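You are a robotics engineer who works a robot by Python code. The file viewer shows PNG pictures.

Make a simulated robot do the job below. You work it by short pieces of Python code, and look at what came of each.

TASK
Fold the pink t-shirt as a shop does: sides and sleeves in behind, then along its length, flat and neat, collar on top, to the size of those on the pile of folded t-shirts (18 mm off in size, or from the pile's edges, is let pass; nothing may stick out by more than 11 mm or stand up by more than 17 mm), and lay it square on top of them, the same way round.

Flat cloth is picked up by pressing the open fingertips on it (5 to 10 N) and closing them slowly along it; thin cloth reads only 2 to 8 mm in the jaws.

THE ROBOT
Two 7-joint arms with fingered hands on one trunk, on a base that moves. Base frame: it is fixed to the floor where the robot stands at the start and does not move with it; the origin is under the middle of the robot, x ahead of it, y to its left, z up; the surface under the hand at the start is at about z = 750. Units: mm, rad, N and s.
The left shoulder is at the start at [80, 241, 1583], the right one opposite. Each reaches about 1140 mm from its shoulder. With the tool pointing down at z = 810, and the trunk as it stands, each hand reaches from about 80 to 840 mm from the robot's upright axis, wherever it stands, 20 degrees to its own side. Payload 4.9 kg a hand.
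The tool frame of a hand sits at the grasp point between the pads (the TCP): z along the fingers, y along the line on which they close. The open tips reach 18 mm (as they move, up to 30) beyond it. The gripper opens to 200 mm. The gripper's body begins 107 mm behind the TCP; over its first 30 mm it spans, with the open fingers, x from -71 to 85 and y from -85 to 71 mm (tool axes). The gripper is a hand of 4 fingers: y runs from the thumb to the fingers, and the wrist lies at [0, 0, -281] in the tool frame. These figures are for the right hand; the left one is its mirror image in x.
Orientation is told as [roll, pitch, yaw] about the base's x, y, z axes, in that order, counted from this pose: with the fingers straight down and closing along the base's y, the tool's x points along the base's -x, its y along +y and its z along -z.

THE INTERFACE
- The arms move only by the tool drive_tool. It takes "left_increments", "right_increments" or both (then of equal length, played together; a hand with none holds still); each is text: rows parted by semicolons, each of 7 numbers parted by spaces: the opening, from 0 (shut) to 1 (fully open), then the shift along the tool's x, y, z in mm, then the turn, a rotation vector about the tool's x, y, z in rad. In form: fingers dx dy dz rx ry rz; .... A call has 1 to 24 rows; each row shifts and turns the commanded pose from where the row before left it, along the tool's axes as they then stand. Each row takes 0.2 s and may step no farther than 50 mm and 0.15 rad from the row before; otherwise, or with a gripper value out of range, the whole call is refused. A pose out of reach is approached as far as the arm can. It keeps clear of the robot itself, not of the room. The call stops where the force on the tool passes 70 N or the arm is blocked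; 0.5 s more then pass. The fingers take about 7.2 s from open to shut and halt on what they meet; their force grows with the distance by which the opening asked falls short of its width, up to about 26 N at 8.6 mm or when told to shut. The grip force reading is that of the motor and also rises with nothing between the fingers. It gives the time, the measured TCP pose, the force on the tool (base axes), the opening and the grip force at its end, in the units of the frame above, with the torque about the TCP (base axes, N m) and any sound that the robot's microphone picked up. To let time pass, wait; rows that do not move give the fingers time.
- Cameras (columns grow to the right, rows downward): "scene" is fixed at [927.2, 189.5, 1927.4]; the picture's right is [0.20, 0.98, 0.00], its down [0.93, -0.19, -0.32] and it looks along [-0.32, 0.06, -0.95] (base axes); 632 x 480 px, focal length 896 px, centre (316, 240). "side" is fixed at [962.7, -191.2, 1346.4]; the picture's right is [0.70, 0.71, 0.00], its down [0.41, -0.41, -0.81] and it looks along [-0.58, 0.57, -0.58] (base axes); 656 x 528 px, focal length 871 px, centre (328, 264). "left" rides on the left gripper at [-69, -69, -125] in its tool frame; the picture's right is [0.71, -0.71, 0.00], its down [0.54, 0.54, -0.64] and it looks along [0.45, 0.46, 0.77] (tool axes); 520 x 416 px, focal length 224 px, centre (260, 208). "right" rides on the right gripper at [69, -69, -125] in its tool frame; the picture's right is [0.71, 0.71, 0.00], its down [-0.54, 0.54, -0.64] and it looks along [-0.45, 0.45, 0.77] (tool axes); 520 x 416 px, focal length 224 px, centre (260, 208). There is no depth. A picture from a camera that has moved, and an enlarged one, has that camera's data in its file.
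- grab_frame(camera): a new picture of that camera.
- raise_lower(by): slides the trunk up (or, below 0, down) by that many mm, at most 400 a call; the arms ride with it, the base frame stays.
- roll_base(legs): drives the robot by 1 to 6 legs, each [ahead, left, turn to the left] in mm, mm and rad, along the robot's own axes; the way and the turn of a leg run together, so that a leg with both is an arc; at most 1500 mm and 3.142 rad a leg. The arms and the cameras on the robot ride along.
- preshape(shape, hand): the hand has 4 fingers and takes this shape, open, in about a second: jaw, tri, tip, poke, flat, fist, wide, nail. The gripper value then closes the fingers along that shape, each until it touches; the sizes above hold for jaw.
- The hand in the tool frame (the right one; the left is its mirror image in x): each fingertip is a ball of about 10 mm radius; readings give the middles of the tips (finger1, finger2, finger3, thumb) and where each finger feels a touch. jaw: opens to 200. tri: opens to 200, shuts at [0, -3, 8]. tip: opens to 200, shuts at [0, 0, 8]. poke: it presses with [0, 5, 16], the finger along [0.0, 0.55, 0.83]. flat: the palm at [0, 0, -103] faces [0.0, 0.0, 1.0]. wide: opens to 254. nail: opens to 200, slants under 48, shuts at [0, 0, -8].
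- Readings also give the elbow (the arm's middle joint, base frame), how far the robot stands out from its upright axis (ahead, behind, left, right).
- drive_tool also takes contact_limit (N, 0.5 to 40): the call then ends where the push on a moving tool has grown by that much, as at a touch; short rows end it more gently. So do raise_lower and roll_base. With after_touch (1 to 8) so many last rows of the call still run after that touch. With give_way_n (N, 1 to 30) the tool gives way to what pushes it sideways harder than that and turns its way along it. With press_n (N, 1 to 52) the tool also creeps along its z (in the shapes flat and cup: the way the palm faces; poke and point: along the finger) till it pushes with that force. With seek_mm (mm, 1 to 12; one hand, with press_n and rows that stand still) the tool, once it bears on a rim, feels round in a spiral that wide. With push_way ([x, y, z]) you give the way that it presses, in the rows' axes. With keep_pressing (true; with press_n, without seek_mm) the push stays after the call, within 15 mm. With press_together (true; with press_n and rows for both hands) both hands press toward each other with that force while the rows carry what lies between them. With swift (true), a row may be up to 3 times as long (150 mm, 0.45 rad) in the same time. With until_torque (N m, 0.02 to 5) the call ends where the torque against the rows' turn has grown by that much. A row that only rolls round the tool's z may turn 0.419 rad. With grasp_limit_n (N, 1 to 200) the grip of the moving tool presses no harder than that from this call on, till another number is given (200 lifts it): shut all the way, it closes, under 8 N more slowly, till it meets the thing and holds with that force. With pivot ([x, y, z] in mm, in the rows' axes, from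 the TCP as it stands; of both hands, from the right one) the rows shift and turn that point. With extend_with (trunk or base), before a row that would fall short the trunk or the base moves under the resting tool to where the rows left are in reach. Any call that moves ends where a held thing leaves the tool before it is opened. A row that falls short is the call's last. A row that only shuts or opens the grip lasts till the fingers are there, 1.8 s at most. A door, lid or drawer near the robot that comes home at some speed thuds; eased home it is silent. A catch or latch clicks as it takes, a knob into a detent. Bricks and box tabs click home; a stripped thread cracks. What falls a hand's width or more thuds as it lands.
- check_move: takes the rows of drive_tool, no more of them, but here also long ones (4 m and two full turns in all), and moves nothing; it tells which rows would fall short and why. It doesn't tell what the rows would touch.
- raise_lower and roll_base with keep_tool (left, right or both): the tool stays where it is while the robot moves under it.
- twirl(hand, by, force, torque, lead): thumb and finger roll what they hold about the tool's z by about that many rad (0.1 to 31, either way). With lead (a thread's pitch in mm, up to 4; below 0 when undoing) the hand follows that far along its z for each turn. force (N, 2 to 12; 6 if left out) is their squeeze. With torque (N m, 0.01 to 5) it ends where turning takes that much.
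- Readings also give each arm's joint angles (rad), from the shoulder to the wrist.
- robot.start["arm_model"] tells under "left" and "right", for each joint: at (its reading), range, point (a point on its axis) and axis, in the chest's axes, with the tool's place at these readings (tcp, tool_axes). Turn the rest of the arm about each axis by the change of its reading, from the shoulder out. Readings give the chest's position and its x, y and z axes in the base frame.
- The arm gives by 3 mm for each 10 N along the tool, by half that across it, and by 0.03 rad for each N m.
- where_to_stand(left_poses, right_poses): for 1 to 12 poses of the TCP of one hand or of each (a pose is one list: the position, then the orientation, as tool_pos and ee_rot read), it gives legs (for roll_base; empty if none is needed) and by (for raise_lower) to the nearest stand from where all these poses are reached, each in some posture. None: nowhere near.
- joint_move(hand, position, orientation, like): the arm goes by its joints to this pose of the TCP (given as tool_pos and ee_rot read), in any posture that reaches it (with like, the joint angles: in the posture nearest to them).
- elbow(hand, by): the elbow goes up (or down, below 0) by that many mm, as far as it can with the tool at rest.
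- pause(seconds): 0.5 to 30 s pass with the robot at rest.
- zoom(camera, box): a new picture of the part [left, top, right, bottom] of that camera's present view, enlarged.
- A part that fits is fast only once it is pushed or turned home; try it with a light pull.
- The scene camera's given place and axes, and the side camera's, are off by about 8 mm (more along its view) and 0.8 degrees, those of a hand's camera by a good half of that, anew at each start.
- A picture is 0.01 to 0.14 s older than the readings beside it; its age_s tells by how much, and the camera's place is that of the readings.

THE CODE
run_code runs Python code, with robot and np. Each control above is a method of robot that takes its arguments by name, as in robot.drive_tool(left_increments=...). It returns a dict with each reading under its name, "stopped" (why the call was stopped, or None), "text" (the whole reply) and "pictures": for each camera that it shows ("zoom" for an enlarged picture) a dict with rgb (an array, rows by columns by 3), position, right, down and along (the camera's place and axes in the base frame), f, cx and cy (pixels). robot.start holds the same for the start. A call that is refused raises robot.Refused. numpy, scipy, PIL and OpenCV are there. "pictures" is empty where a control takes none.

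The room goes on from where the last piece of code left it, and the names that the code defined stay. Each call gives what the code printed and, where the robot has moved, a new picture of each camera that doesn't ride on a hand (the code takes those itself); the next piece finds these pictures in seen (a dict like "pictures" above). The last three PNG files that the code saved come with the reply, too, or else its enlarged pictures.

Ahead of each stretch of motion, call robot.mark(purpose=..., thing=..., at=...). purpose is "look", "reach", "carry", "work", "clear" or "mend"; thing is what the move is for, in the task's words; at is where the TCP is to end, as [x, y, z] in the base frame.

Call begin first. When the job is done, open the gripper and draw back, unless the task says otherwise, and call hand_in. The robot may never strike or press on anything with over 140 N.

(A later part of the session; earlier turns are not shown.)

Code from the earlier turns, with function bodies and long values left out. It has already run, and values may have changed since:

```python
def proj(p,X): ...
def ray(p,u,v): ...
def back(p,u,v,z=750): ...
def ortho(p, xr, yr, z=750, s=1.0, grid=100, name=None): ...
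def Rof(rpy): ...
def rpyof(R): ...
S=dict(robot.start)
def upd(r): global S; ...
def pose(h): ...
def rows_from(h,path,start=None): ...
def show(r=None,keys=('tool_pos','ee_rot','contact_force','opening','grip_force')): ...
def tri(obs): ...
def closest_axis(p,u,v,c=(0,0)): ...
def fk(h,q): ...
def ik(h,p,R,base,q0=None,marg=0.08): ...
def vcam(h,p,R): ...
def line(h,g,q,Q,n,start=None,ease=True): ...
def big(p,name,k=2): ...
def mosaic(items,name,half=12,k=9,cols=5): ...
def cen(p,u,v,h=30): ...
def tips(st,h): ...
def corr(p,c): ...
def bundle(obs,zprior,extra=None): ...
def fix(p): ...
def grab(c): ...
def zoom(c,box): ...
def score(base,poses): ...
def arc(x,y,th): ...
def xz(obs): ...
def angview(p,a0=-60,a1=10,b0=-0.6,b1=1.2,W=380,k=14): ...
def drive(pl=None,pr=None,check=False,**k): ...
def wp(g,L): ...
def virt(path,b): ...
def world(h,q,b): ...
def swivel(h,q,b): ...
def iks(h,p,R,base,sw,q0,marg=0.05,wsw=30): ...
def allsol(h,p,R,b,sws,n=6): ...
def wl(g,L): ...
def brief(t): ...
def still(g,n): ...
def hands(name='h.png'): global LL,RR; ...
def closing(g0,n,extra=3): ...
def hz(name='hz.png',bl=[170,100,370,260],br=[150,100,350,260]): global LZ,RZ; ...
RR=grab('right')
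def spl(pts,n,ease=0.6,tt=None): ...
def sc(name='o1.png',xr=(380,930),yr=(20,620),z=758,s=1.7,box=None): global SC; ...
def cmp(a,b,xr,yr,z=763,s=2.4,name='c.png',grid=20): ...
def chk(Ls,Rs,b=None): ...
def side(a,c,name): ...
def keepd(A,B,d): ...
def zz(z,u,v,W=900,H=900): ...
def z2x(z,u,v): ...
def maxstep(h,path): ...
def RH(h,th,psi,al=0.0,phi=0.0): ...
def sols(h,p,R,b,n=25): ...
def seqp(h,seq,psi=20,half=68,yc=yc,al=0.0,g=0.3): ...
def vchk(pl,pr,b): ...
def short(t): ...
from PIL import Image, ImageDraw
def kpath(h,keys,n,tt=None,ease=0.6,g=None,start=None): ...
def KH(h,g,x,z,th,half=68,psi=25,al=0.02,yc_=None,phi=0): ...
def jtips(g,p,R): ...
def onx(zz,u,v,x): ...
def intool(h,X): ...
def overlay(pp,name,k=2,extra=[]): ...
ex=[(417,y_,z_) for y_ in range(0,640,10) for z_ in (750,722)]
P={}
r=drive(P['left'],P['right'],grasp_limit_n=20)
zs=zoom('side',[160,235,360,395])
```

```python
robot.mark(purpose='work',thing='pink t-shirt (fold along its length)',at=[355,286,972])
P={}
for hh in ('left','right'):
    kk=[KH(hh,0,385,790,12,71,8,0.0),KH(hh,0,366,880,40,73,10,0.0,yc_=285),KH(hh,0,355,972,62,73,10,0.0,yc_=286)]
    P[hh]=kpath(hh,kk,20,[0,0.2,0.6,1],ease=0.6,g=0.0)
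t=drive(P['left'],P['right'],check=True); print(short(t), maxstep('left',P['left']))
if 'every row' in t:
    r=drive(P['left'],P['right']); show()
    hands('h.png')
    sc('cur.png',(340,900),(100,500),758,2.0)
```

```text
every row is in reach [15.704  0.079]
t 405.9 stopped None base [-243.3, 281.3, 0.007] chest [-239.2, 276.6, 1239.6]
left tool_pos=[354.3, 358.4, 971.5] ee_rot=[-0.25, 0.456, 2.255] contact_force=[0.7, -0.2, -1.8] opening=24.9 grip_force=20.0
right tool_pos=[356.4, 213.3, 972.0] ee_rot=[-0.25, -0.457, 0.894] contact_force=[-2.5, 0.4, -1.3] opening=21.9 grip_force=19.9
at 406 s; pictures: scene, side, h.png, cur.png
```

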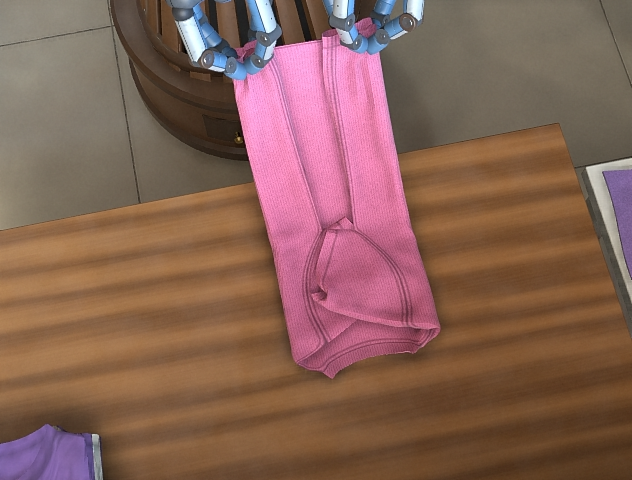

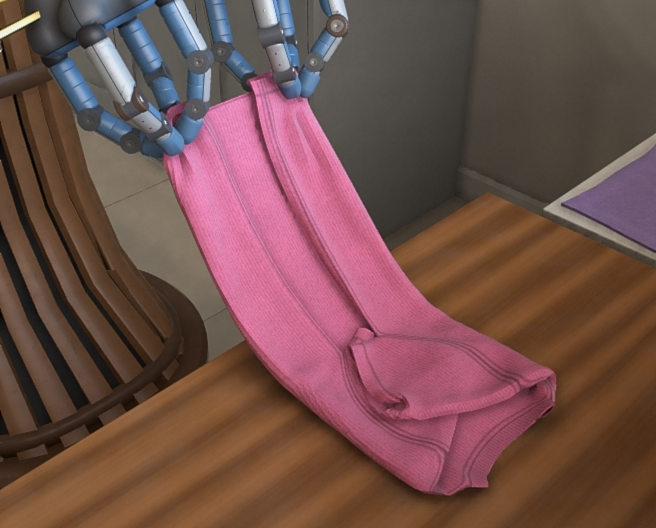

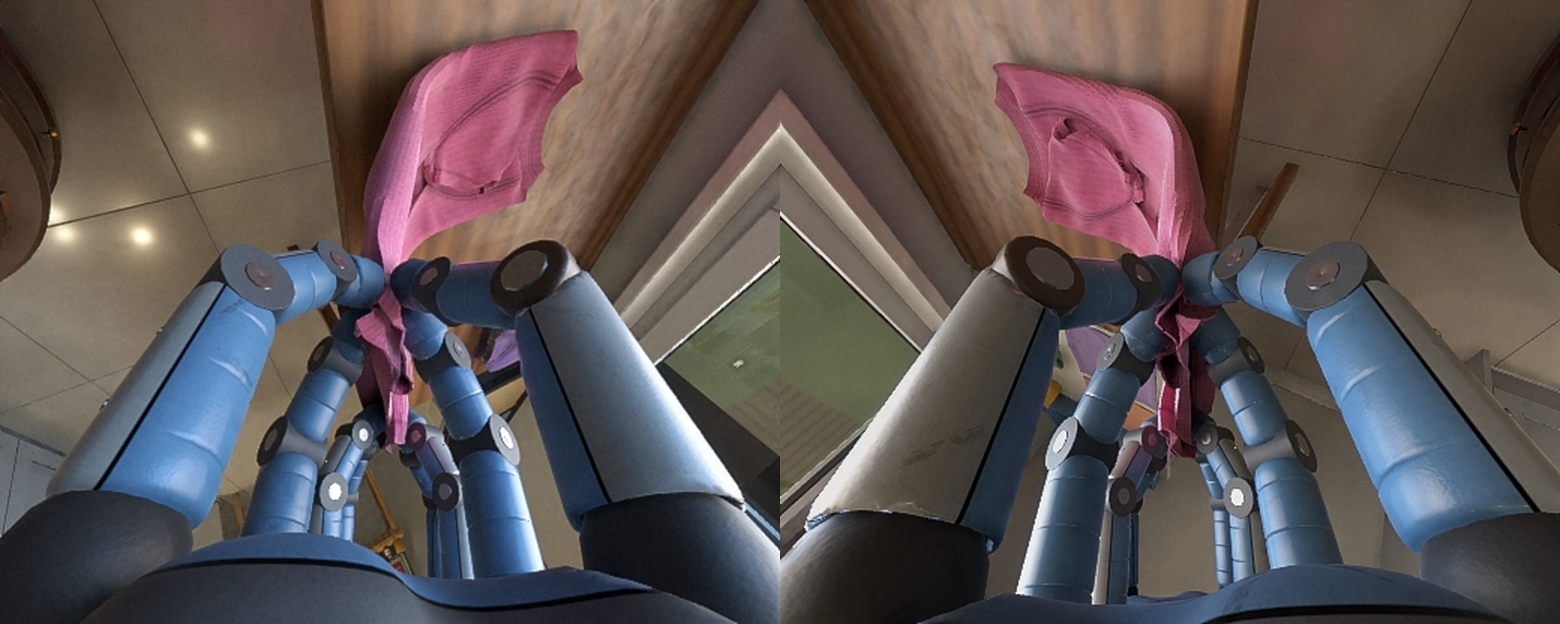

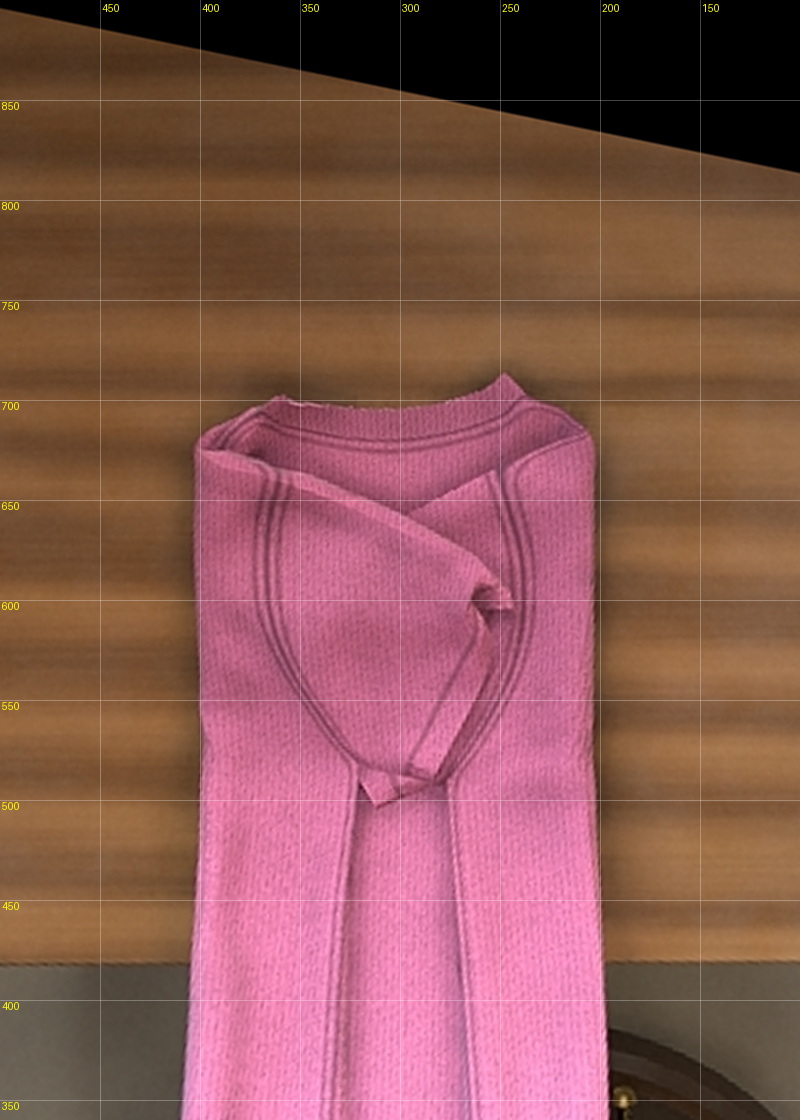

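```python
robot.mark(purpose='work',thing='pink t-shirt (fold along its length)',at=[470,300,962])
P={}
for hh in ('left','right'):
    kk=[KH(hh,0,410,975,76,73,10,0.008,yc_=293),KH(hh,0,470,962,90,73,10,0.015,yc_=299)]
    P[hh]=kpath(hh,kk,10,[0,0.5,1],ease=0.7,g=0.0)
t=drive(P['left'],P['right'],check=True); print(short(t), maxstep('left',P['left']))
# the rest of the fold, from the stand after the roll
Q={hh:P[hh][-1:]+[KH(hh,0,x,z,th,73,10,0.02,yc_=302) for x,z,th in [(560,890,102),(620,835,115),(655,800,125),(700,815,125)]] for hh in P}
for bx in (-70,-40):
    print(bx,short(vchk(Q['left'],Q['right'],(bx,300,0.007,1239))))
if 'every row' in t:
    r=drive(P['left'],P['right']); show()
```

```text
every row is in reach [15.598  0.065]
-70 left: row 5 (row 5: the arm is stretched; short by 16.0 mm and 0.0 rad | right: row 5 (row 5: the arm is stretched; short by 20.0 mm and 0.0 rad
-40 every row is in reach
t 408.8 stopped None base [-243.3, 281.3, 0.007] chest [-237.7, 276.8, 1239.2]
left tool_pos=[469.3, 371.6, 962.3] ee_rot=[0.12, 0.119, 2.377] contact_force=[1.2, -1.1, -0.6] opening=24.7 grip_force=20.1
right tool_pos=[470.8, 226.4, 961.7] ee_rot=[0.129, -0.12, 0.792] contact_force=[-1.7, 2.0, -0.9] opening=21.7 grip_force=19.8
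at 409 s; pictures: scene, side
```

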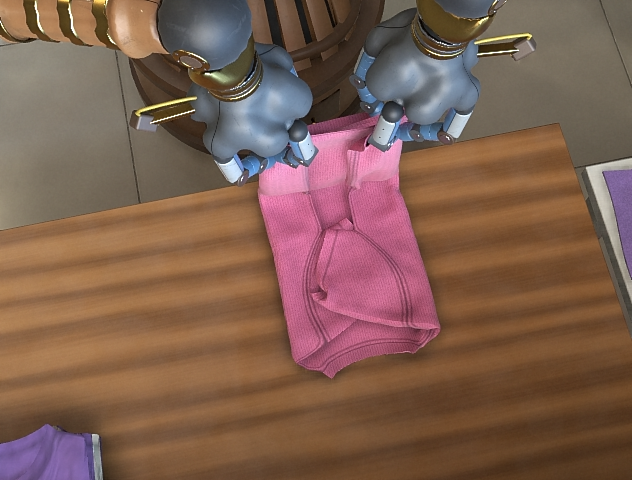

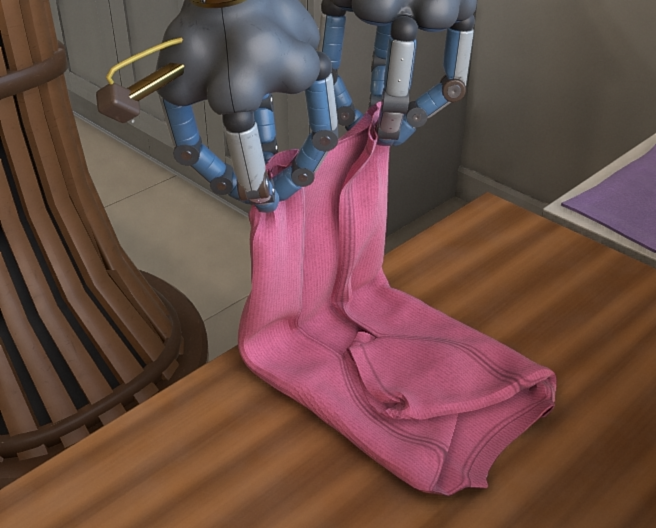

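```python
leg=arc(-42,300,0.007); print(leg)
r=upd(robot.roll_base(legs=[leg],keep_tool='both')); show()
hands('h.png')
```

```text
[201.42596710112431, 17.290453359492567, 0.0]
t 413.8 stopped None base [-42.1, 298.3, 0.006] chest [-38.3, 295.8, 1239.6]
left tool_pos=[468.9, 371.8, 962.4] ee_rot=[0.122, 0.12, 2.377] contact_force=[0.5, -1.1, -1.7] opening=24.7 grip_force=20.3
right tool_pos=[469.8, 226.1, 961.3] ee_rot=[0.129, -0.122, 0.792] contact_force=[-0.2, 1.7, -0.5] opening=21.7 grip_force=20.3
at 414 s; pictures: scene, side, h.png
```

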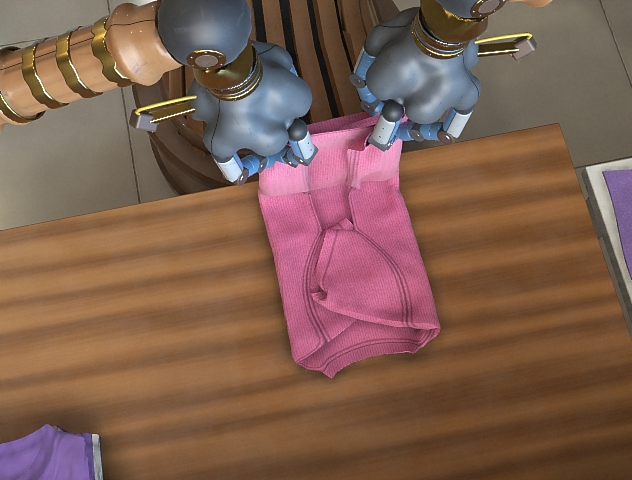

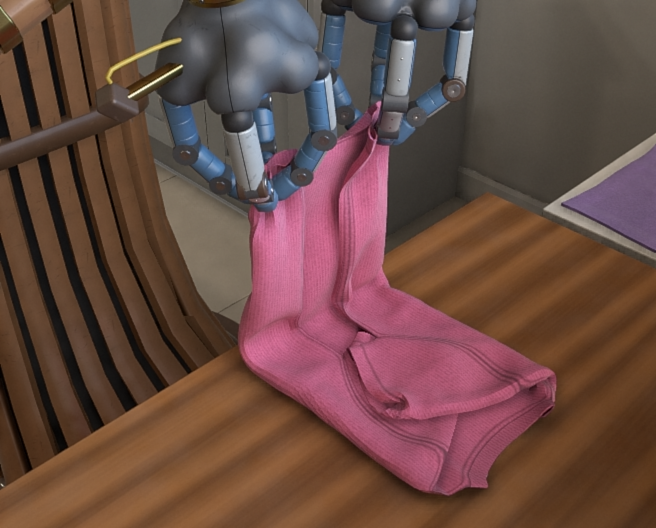

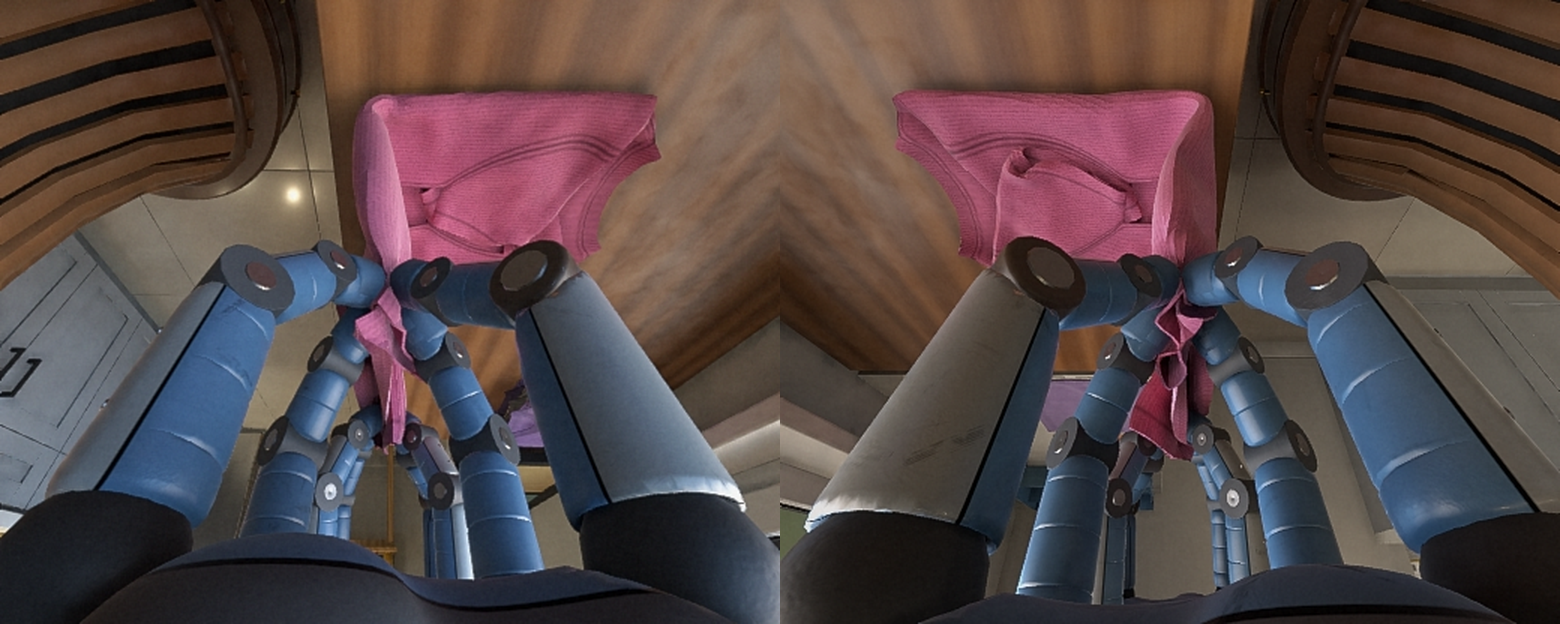

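```python
robot.mark(purpose='work',thing='pink t-shirt (fold along its length)',at=[632,303,822])
P={}
for hh in ('left','right'):
    kk=[KH(hh,0,538,914,100,73,10,0.02,yc_=302),KH(hh,0,597,859,112,73,10,0.02,yc_=303),KH(hh,0,632,822,121,73,10,0.02,yc_=303)]
    P[hh]=kpath(hh,kk,15,[0,0.37,0.73,1],ease=0.7,g=0.0)
t=drive(P['left'],P['right'],check=True); print(short(t), maxstep('left',P['left']))
if 'every row' in t:
    r=drive(P['left'],P['right']); show()
    hands('h.png')
    ortho(fix(LL),(400,760),(250,440),762,3,25,'ol.png'); ortho(fix(RR),(400,760),(160,350),762,3,25,'or.png')
    A_=Image.open('ol.png');B_=Image.open('or.png');W=Image.new('RGB',(A_.width+B_.width,A_.height));W.paste(A_,(0,0));W.paste(B_,(A_.width,0));W.save('olr.png'); hands('h.png'); W.save('olr.png')
```

```text
every row is in reach [20.731  0.052]
t 417.3 stopped None base [-42.2, 298.3, 0.006] chest [-36.5, 295.8, 1239.6]
left tool_pos=[630.3, 375.3, 822.4] ee_rot=[0.508, -0.26, 2.354] contact_force=[1.1, -0.5, 1.6] opening=23.4 grip_force=19.9
right tool_pos=[633.3, 230.1, 822.0] ee_rot=[0.508, 0.267, 0.826] contact_force=[0.1, 2.6, -2.0] opening=21.7 grip_force=20.3
at 418 s; pictures: scene, side, or.png, h.png, olr.png
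```

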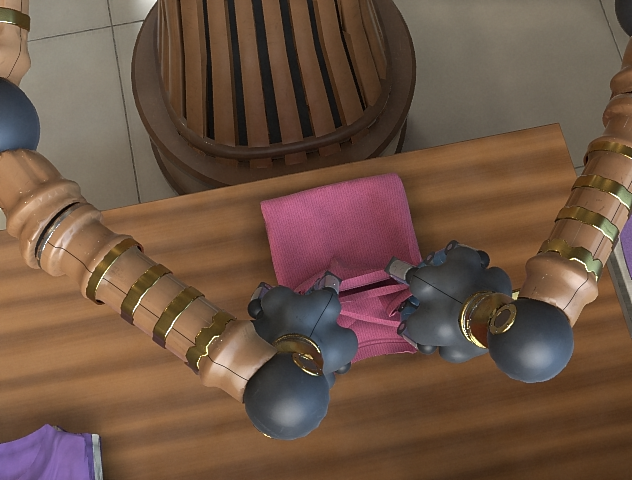

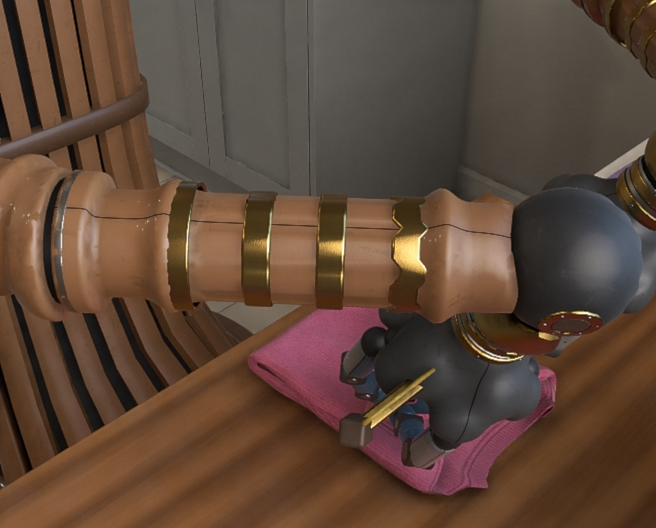

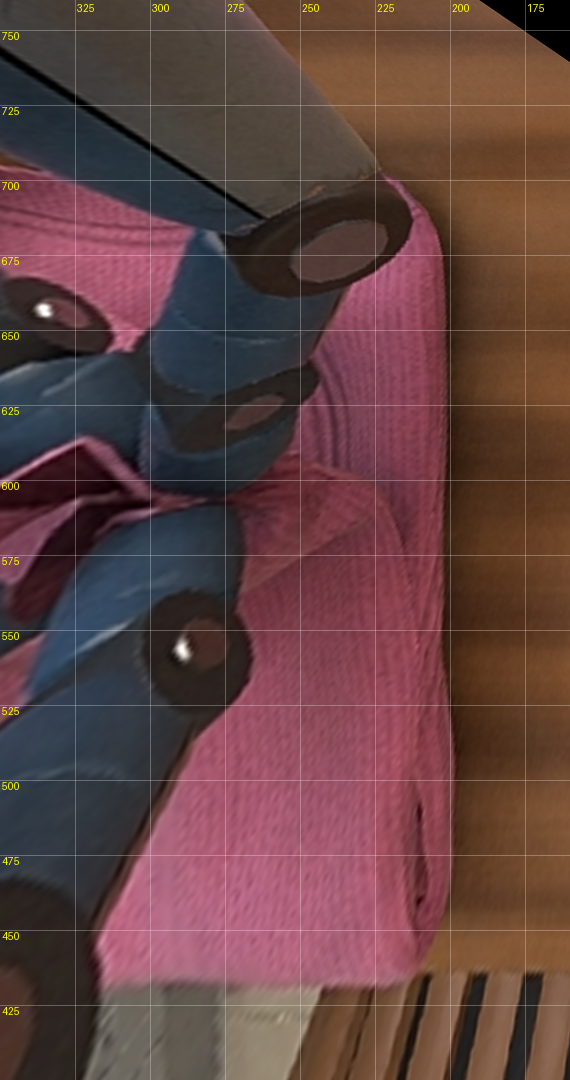

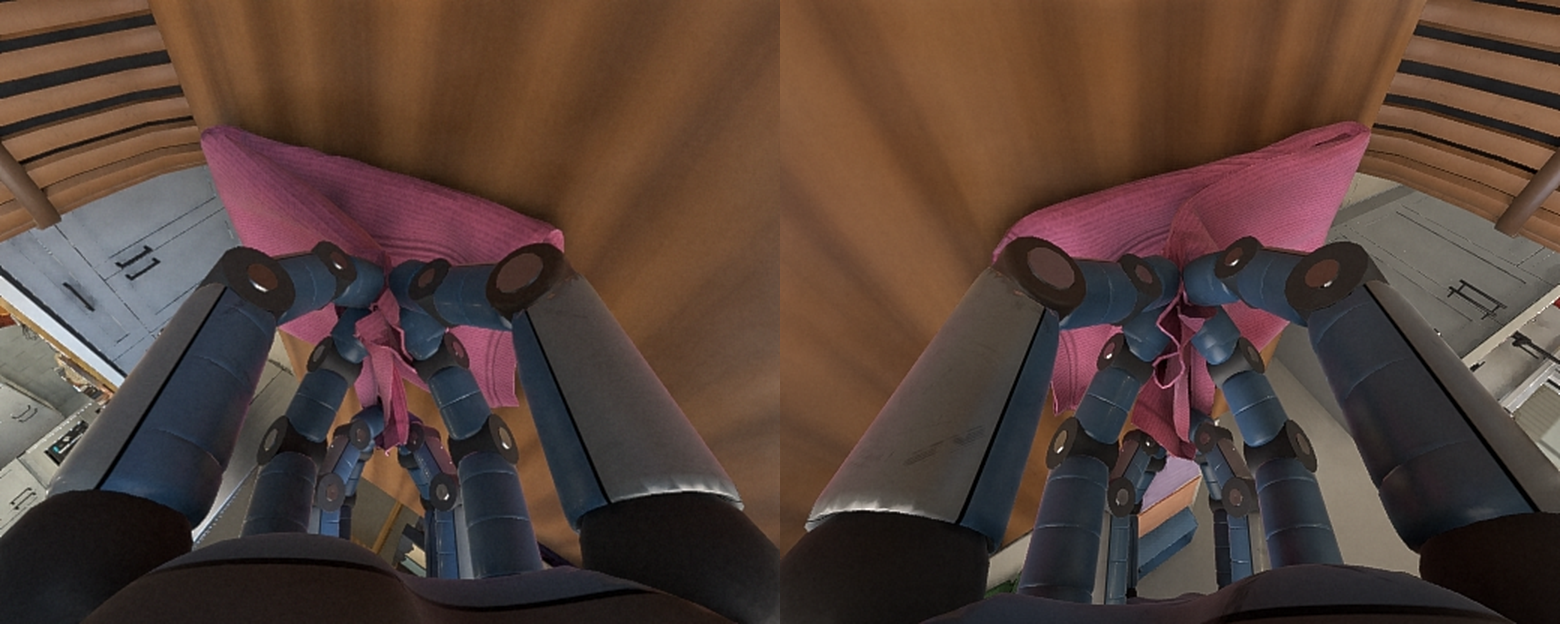

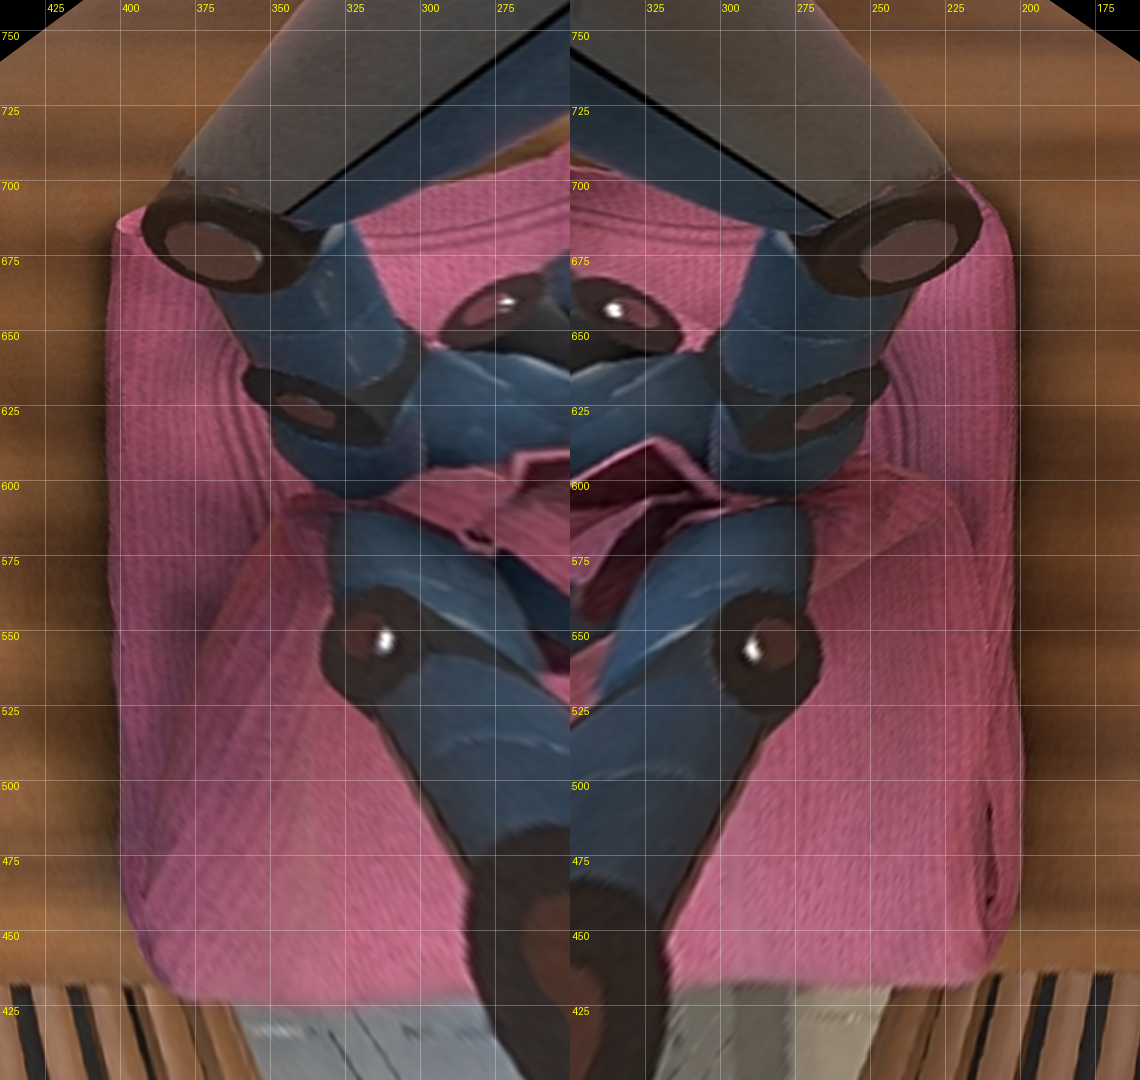

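```python
zc=zoom('scene',[240,160,460,325]); big(zc,'zc.png',2)
ortho(fix(zc),(420,720),(170,430),770,4,25,'oc.png')
zs=zoom('side',[230,290,480,490]); big(zs,'zs.png',2)
```

```text
at 418 s; pictures: zc.png, oc.png, zs.png
```

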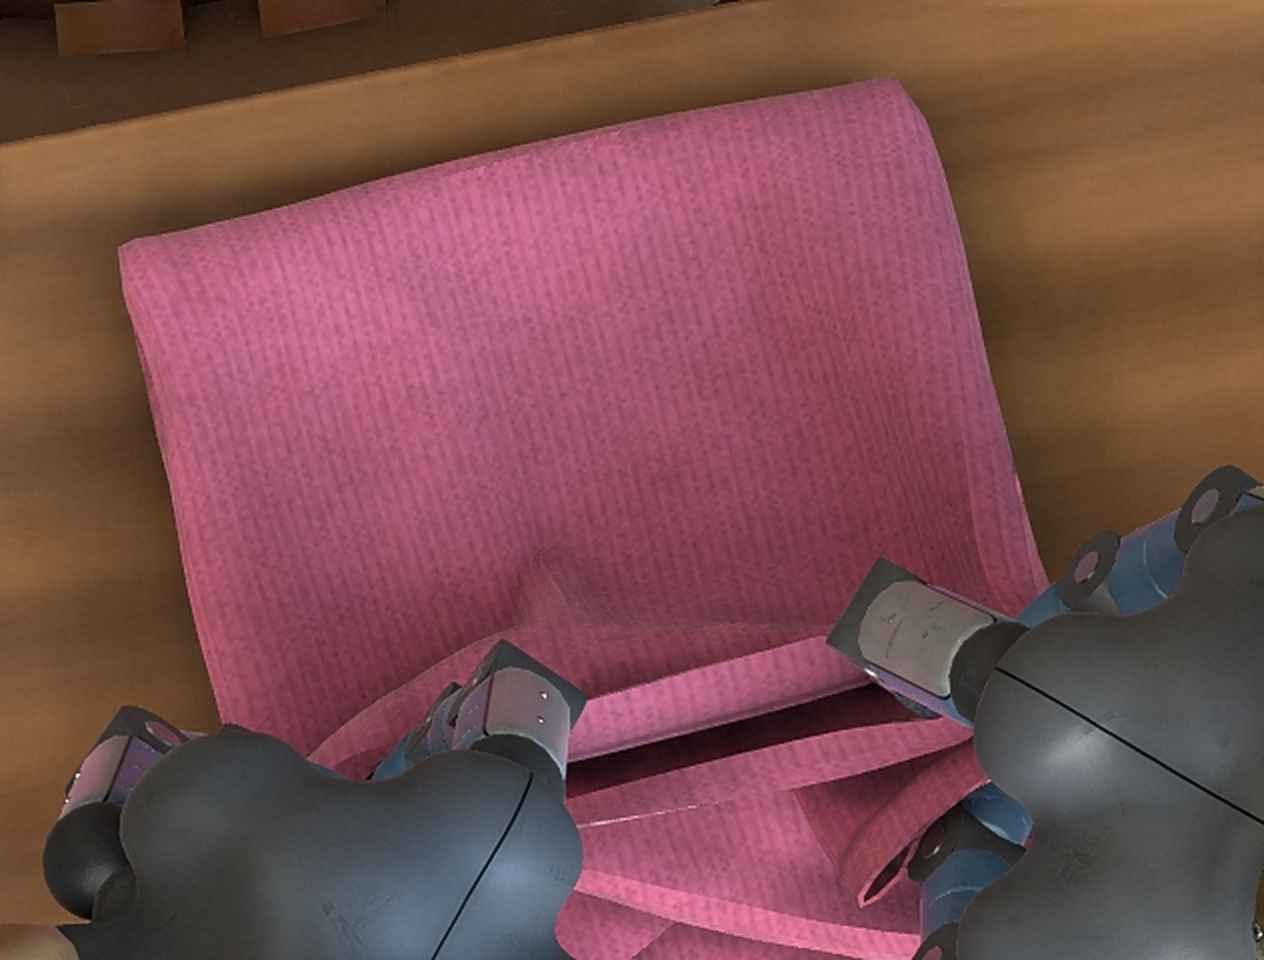

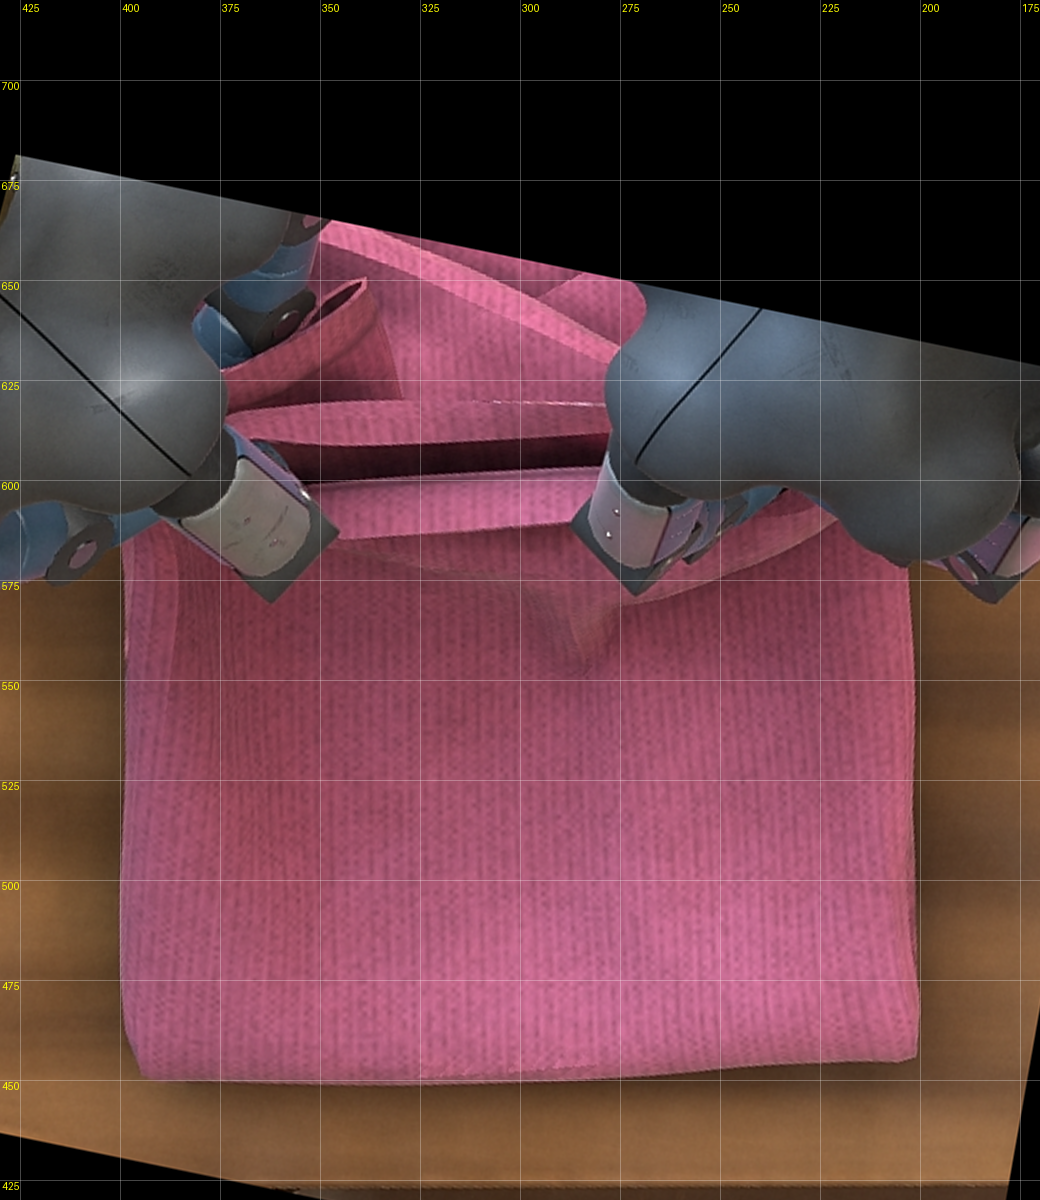

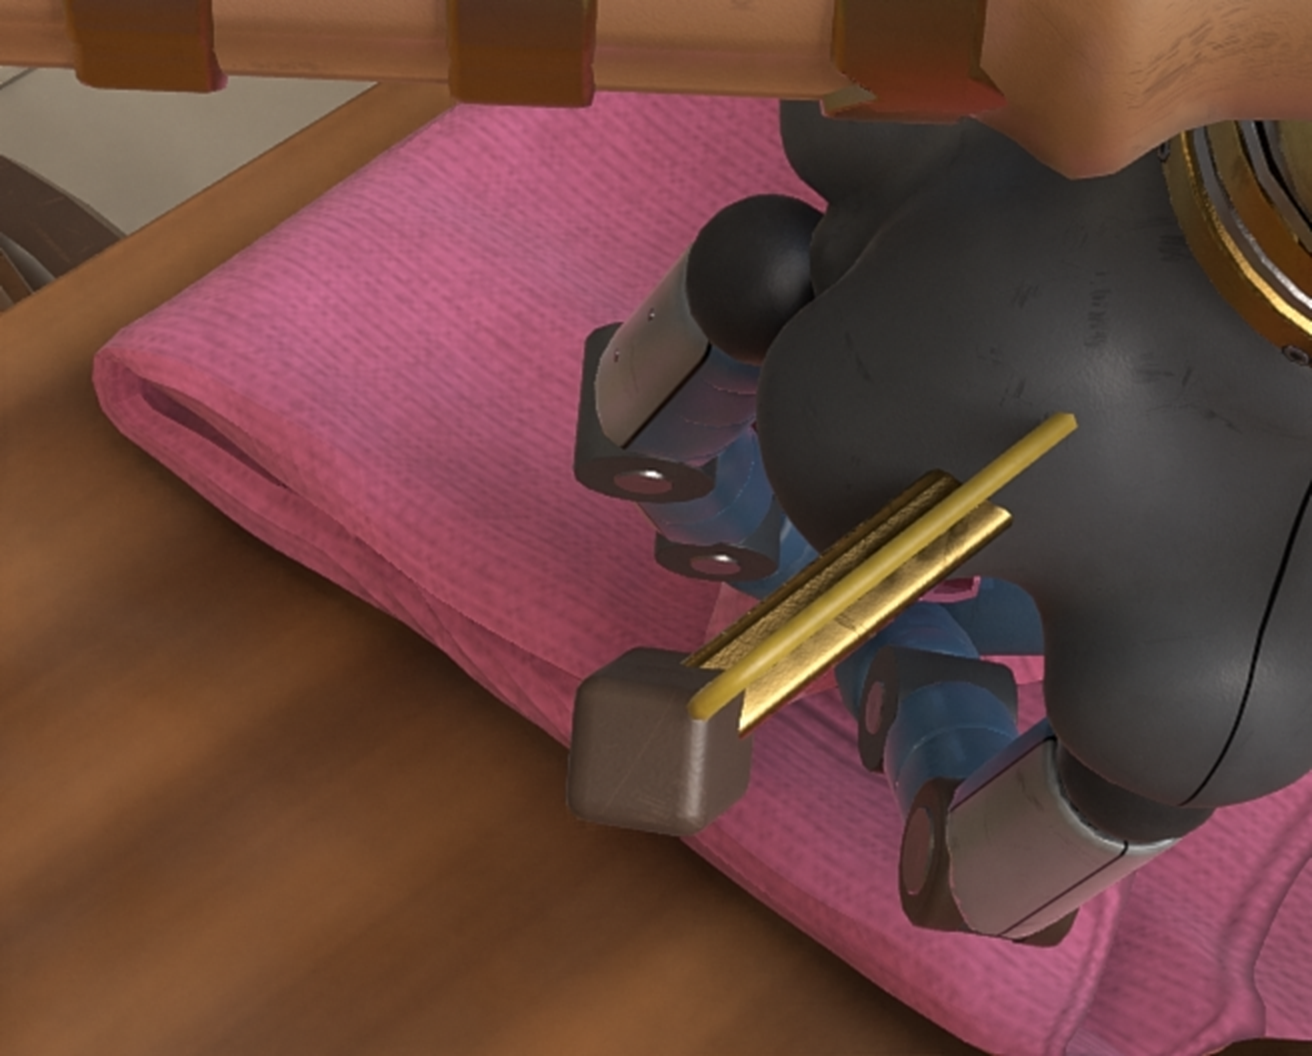

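```python
robot.mark(purpose='work',thing='pink t-shirt (fold along its length)',at=[657,303,805])
P={}
for hh in ('left','right'):
    kk=[KH(hh,0,657,805,130,74,10,0.025,yc_=302.5)]
    P[hh]=kpath(hh,kk,6,[0,1],ease=0.7,g=0.0)
t=drive(P['left'],P['right'],check=True); print(short(t), maxstep('left',P['left']))
if 'every row' in t:
    r=drive(P['left'],P['right']); show()
    zc=zoom('scene',[240,160,480,380]); big(zc,'zc.png',2)
    ortho(fix(zc),(420,720),(170,430),770,4,25,'oc.png')
    hands('h.png')
```

```text
every row is in reach [6.634 0.035]
t 420.8 stopped None base [-42.2, 298.3, 0.006] chest [-36.2, 295.7, 1239.6]
left tool_pos=[655.9, 376.8, 804.8] ee_rot=[0.623, -0.372, 2.323] contact_force=[1.2, -1.5, 0.9] opening=22.4 grip_force=19.9
right tool_pos=[659.3, 227.5, 804.8] ee_rot=[0.623, 0.363, 0.866] contact_force=[1.3, 4.5, -2.6] opening=21.7 grip_force=19.4
at 421 s; pictures: scene, side, zc.png, oc.png, h.png
```

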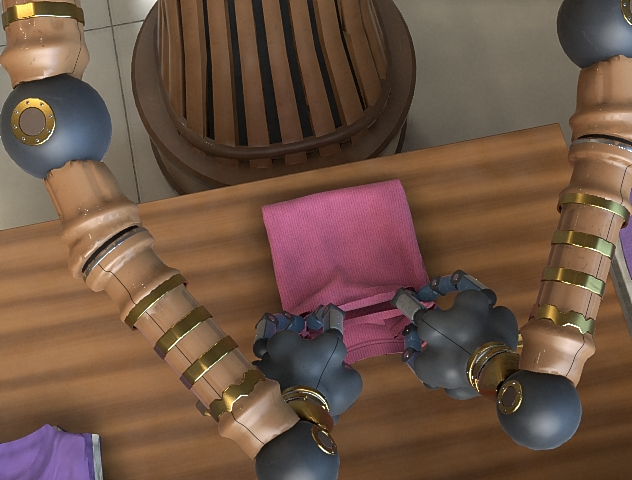

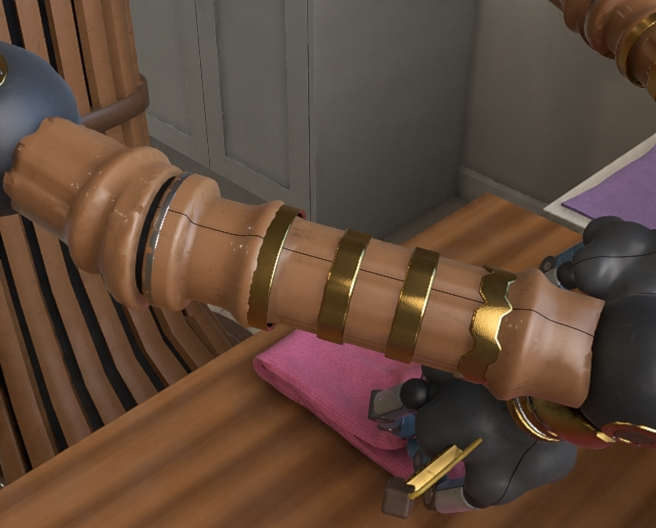

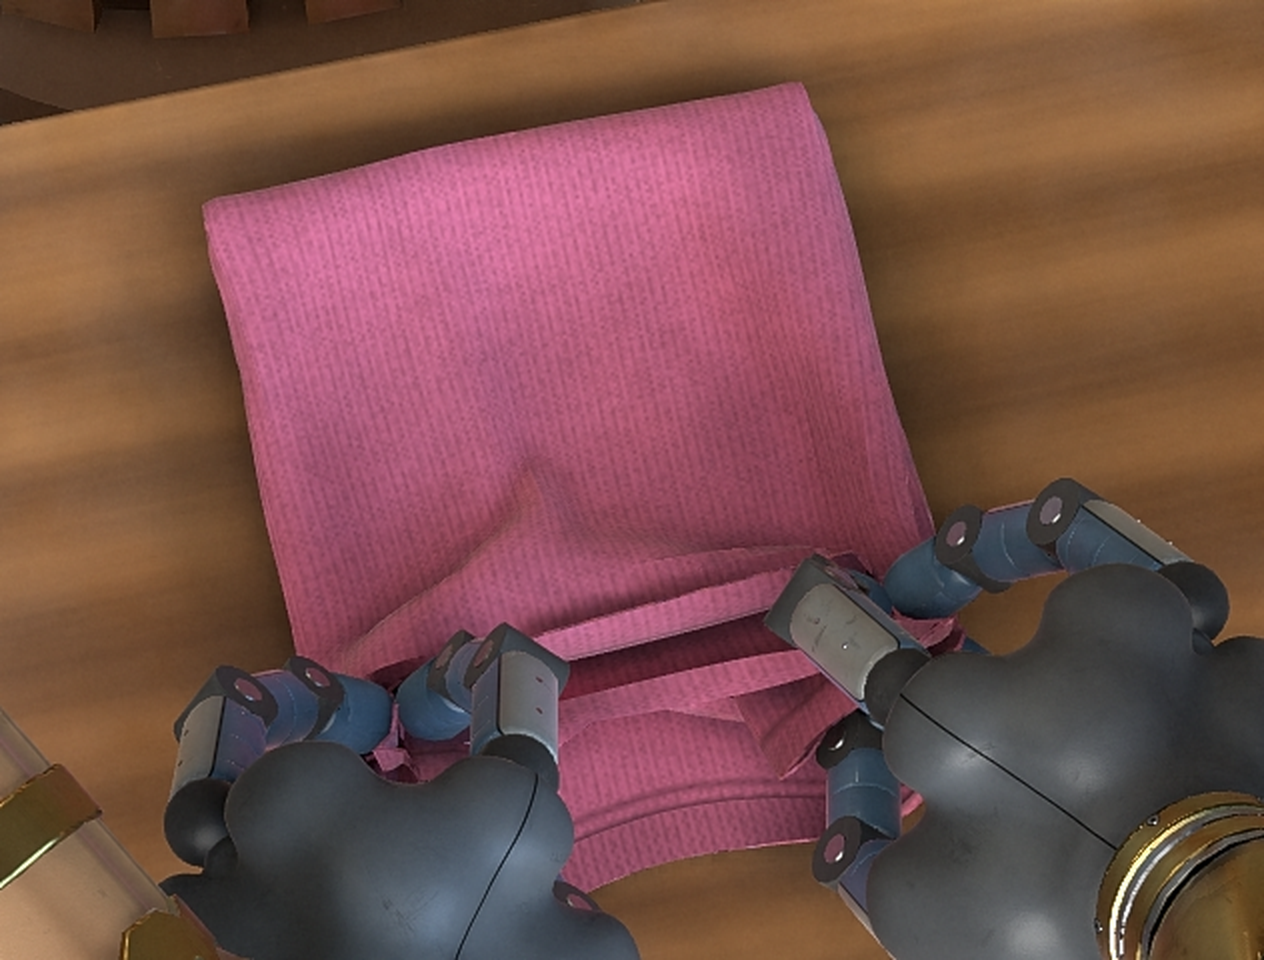

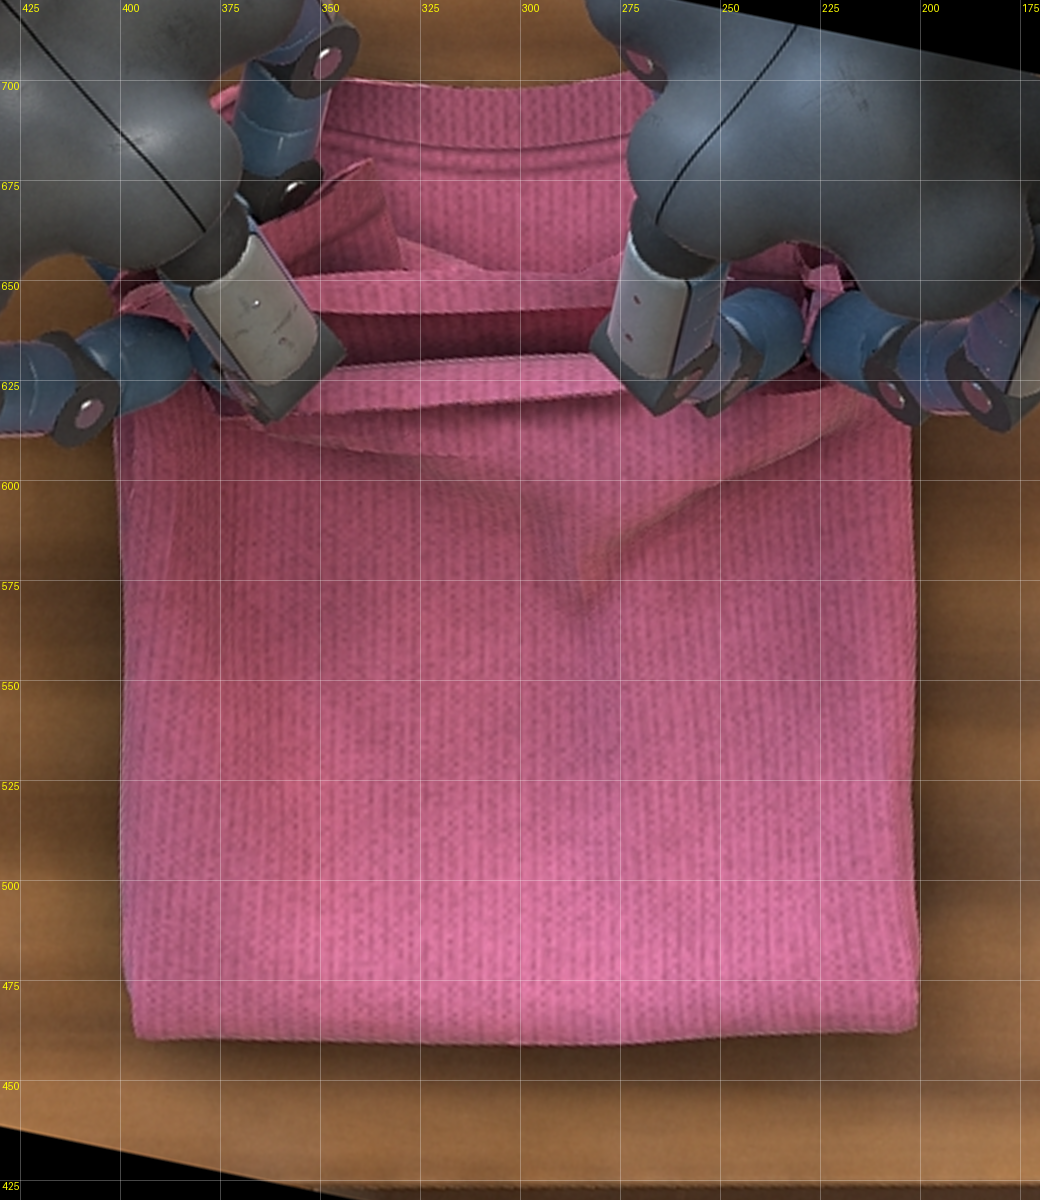

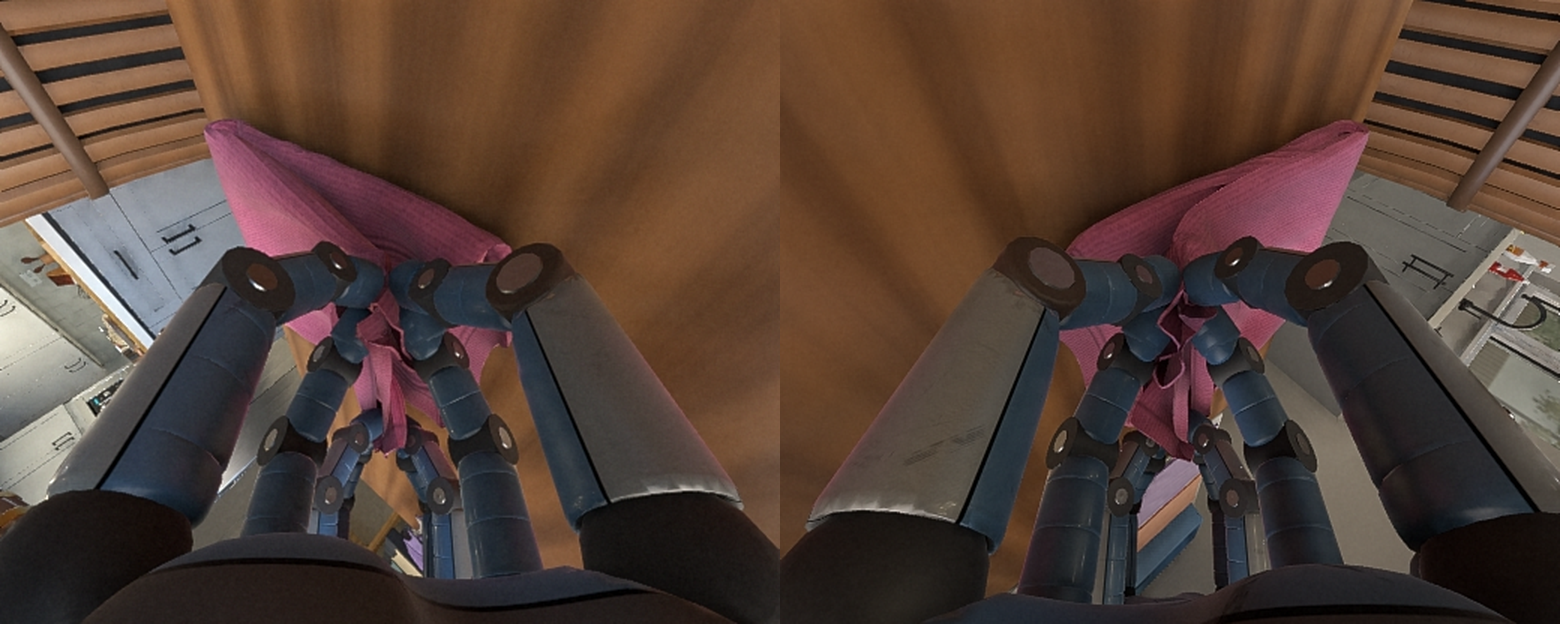

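```python
robot.mark(purpose='clear',thing='pink t-shirt hem',at=[700,303,875])
P={}
for hh in ('left','right'):
    kk=[KH(hh,0.14,656,807,130,74.5,10,0.025,yc_=302.5),KH(hh,0.22,658,811,130,75,10,0.025,yc_=302.5),KH(hh,0.24,690,817,129,76,10,0.025,yc_=302.5),KH(hh,0.26,698,875,112,82,12,0.025,yc_=302.5)]
    P[hh]=kpath(hh,kk,14,[0,0.12,0.3,0.62,1],ease=0.0,g=0.08)
t=drive(P['left'],P['right'],check=True); print(short(t), maxstep('left',P['left']))
if 'every row' in t:
    r=drive(P['left'],P['right']); show()
    zc=zoom('scene',[240,160,480,390]); big(zc,'zc.png',2)
    hands('h.png')
    ortho(fix(LL),(420,760),(250,440),765,3,25,'ol.png'); ortho(fix(RR),(420,760),(160,350),765,3,25,'or.png')
    A_=Image.open('ol.png');B_=Image.open('or.png');W=Image.new('RGB',(A_.width+B_.width,A_.height));W.paste(A_,(0,0));W.paste(B_,(A_.width,0)); big(zc,'zc.png',2); hands('h.png'); W.save('olr.png')
```

```text
every row is in reach [15.716  0.056]
t 424.8 stopped None base [-42.2, 298.3, 0.006] chest [-36.3, 295.7, 1239.0]
left tool_pos=[694.6, 384.3, 875.4] ee_rot=[0.422, -0.126, 2.402] contact_force=[0.4, 0.8, -0.3] opening=50.4 grip_force=0.1
right tool_pos=[699.6, 220.3, 874.9] ee_rot=[0.421, 0.131, 0.794] contact_force=[-0.6, 1.0, -0.8] opening=49.2 grip_force=0.0
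at 425 s; pictures: scene, side, zc.png, h.png, olr.png
```

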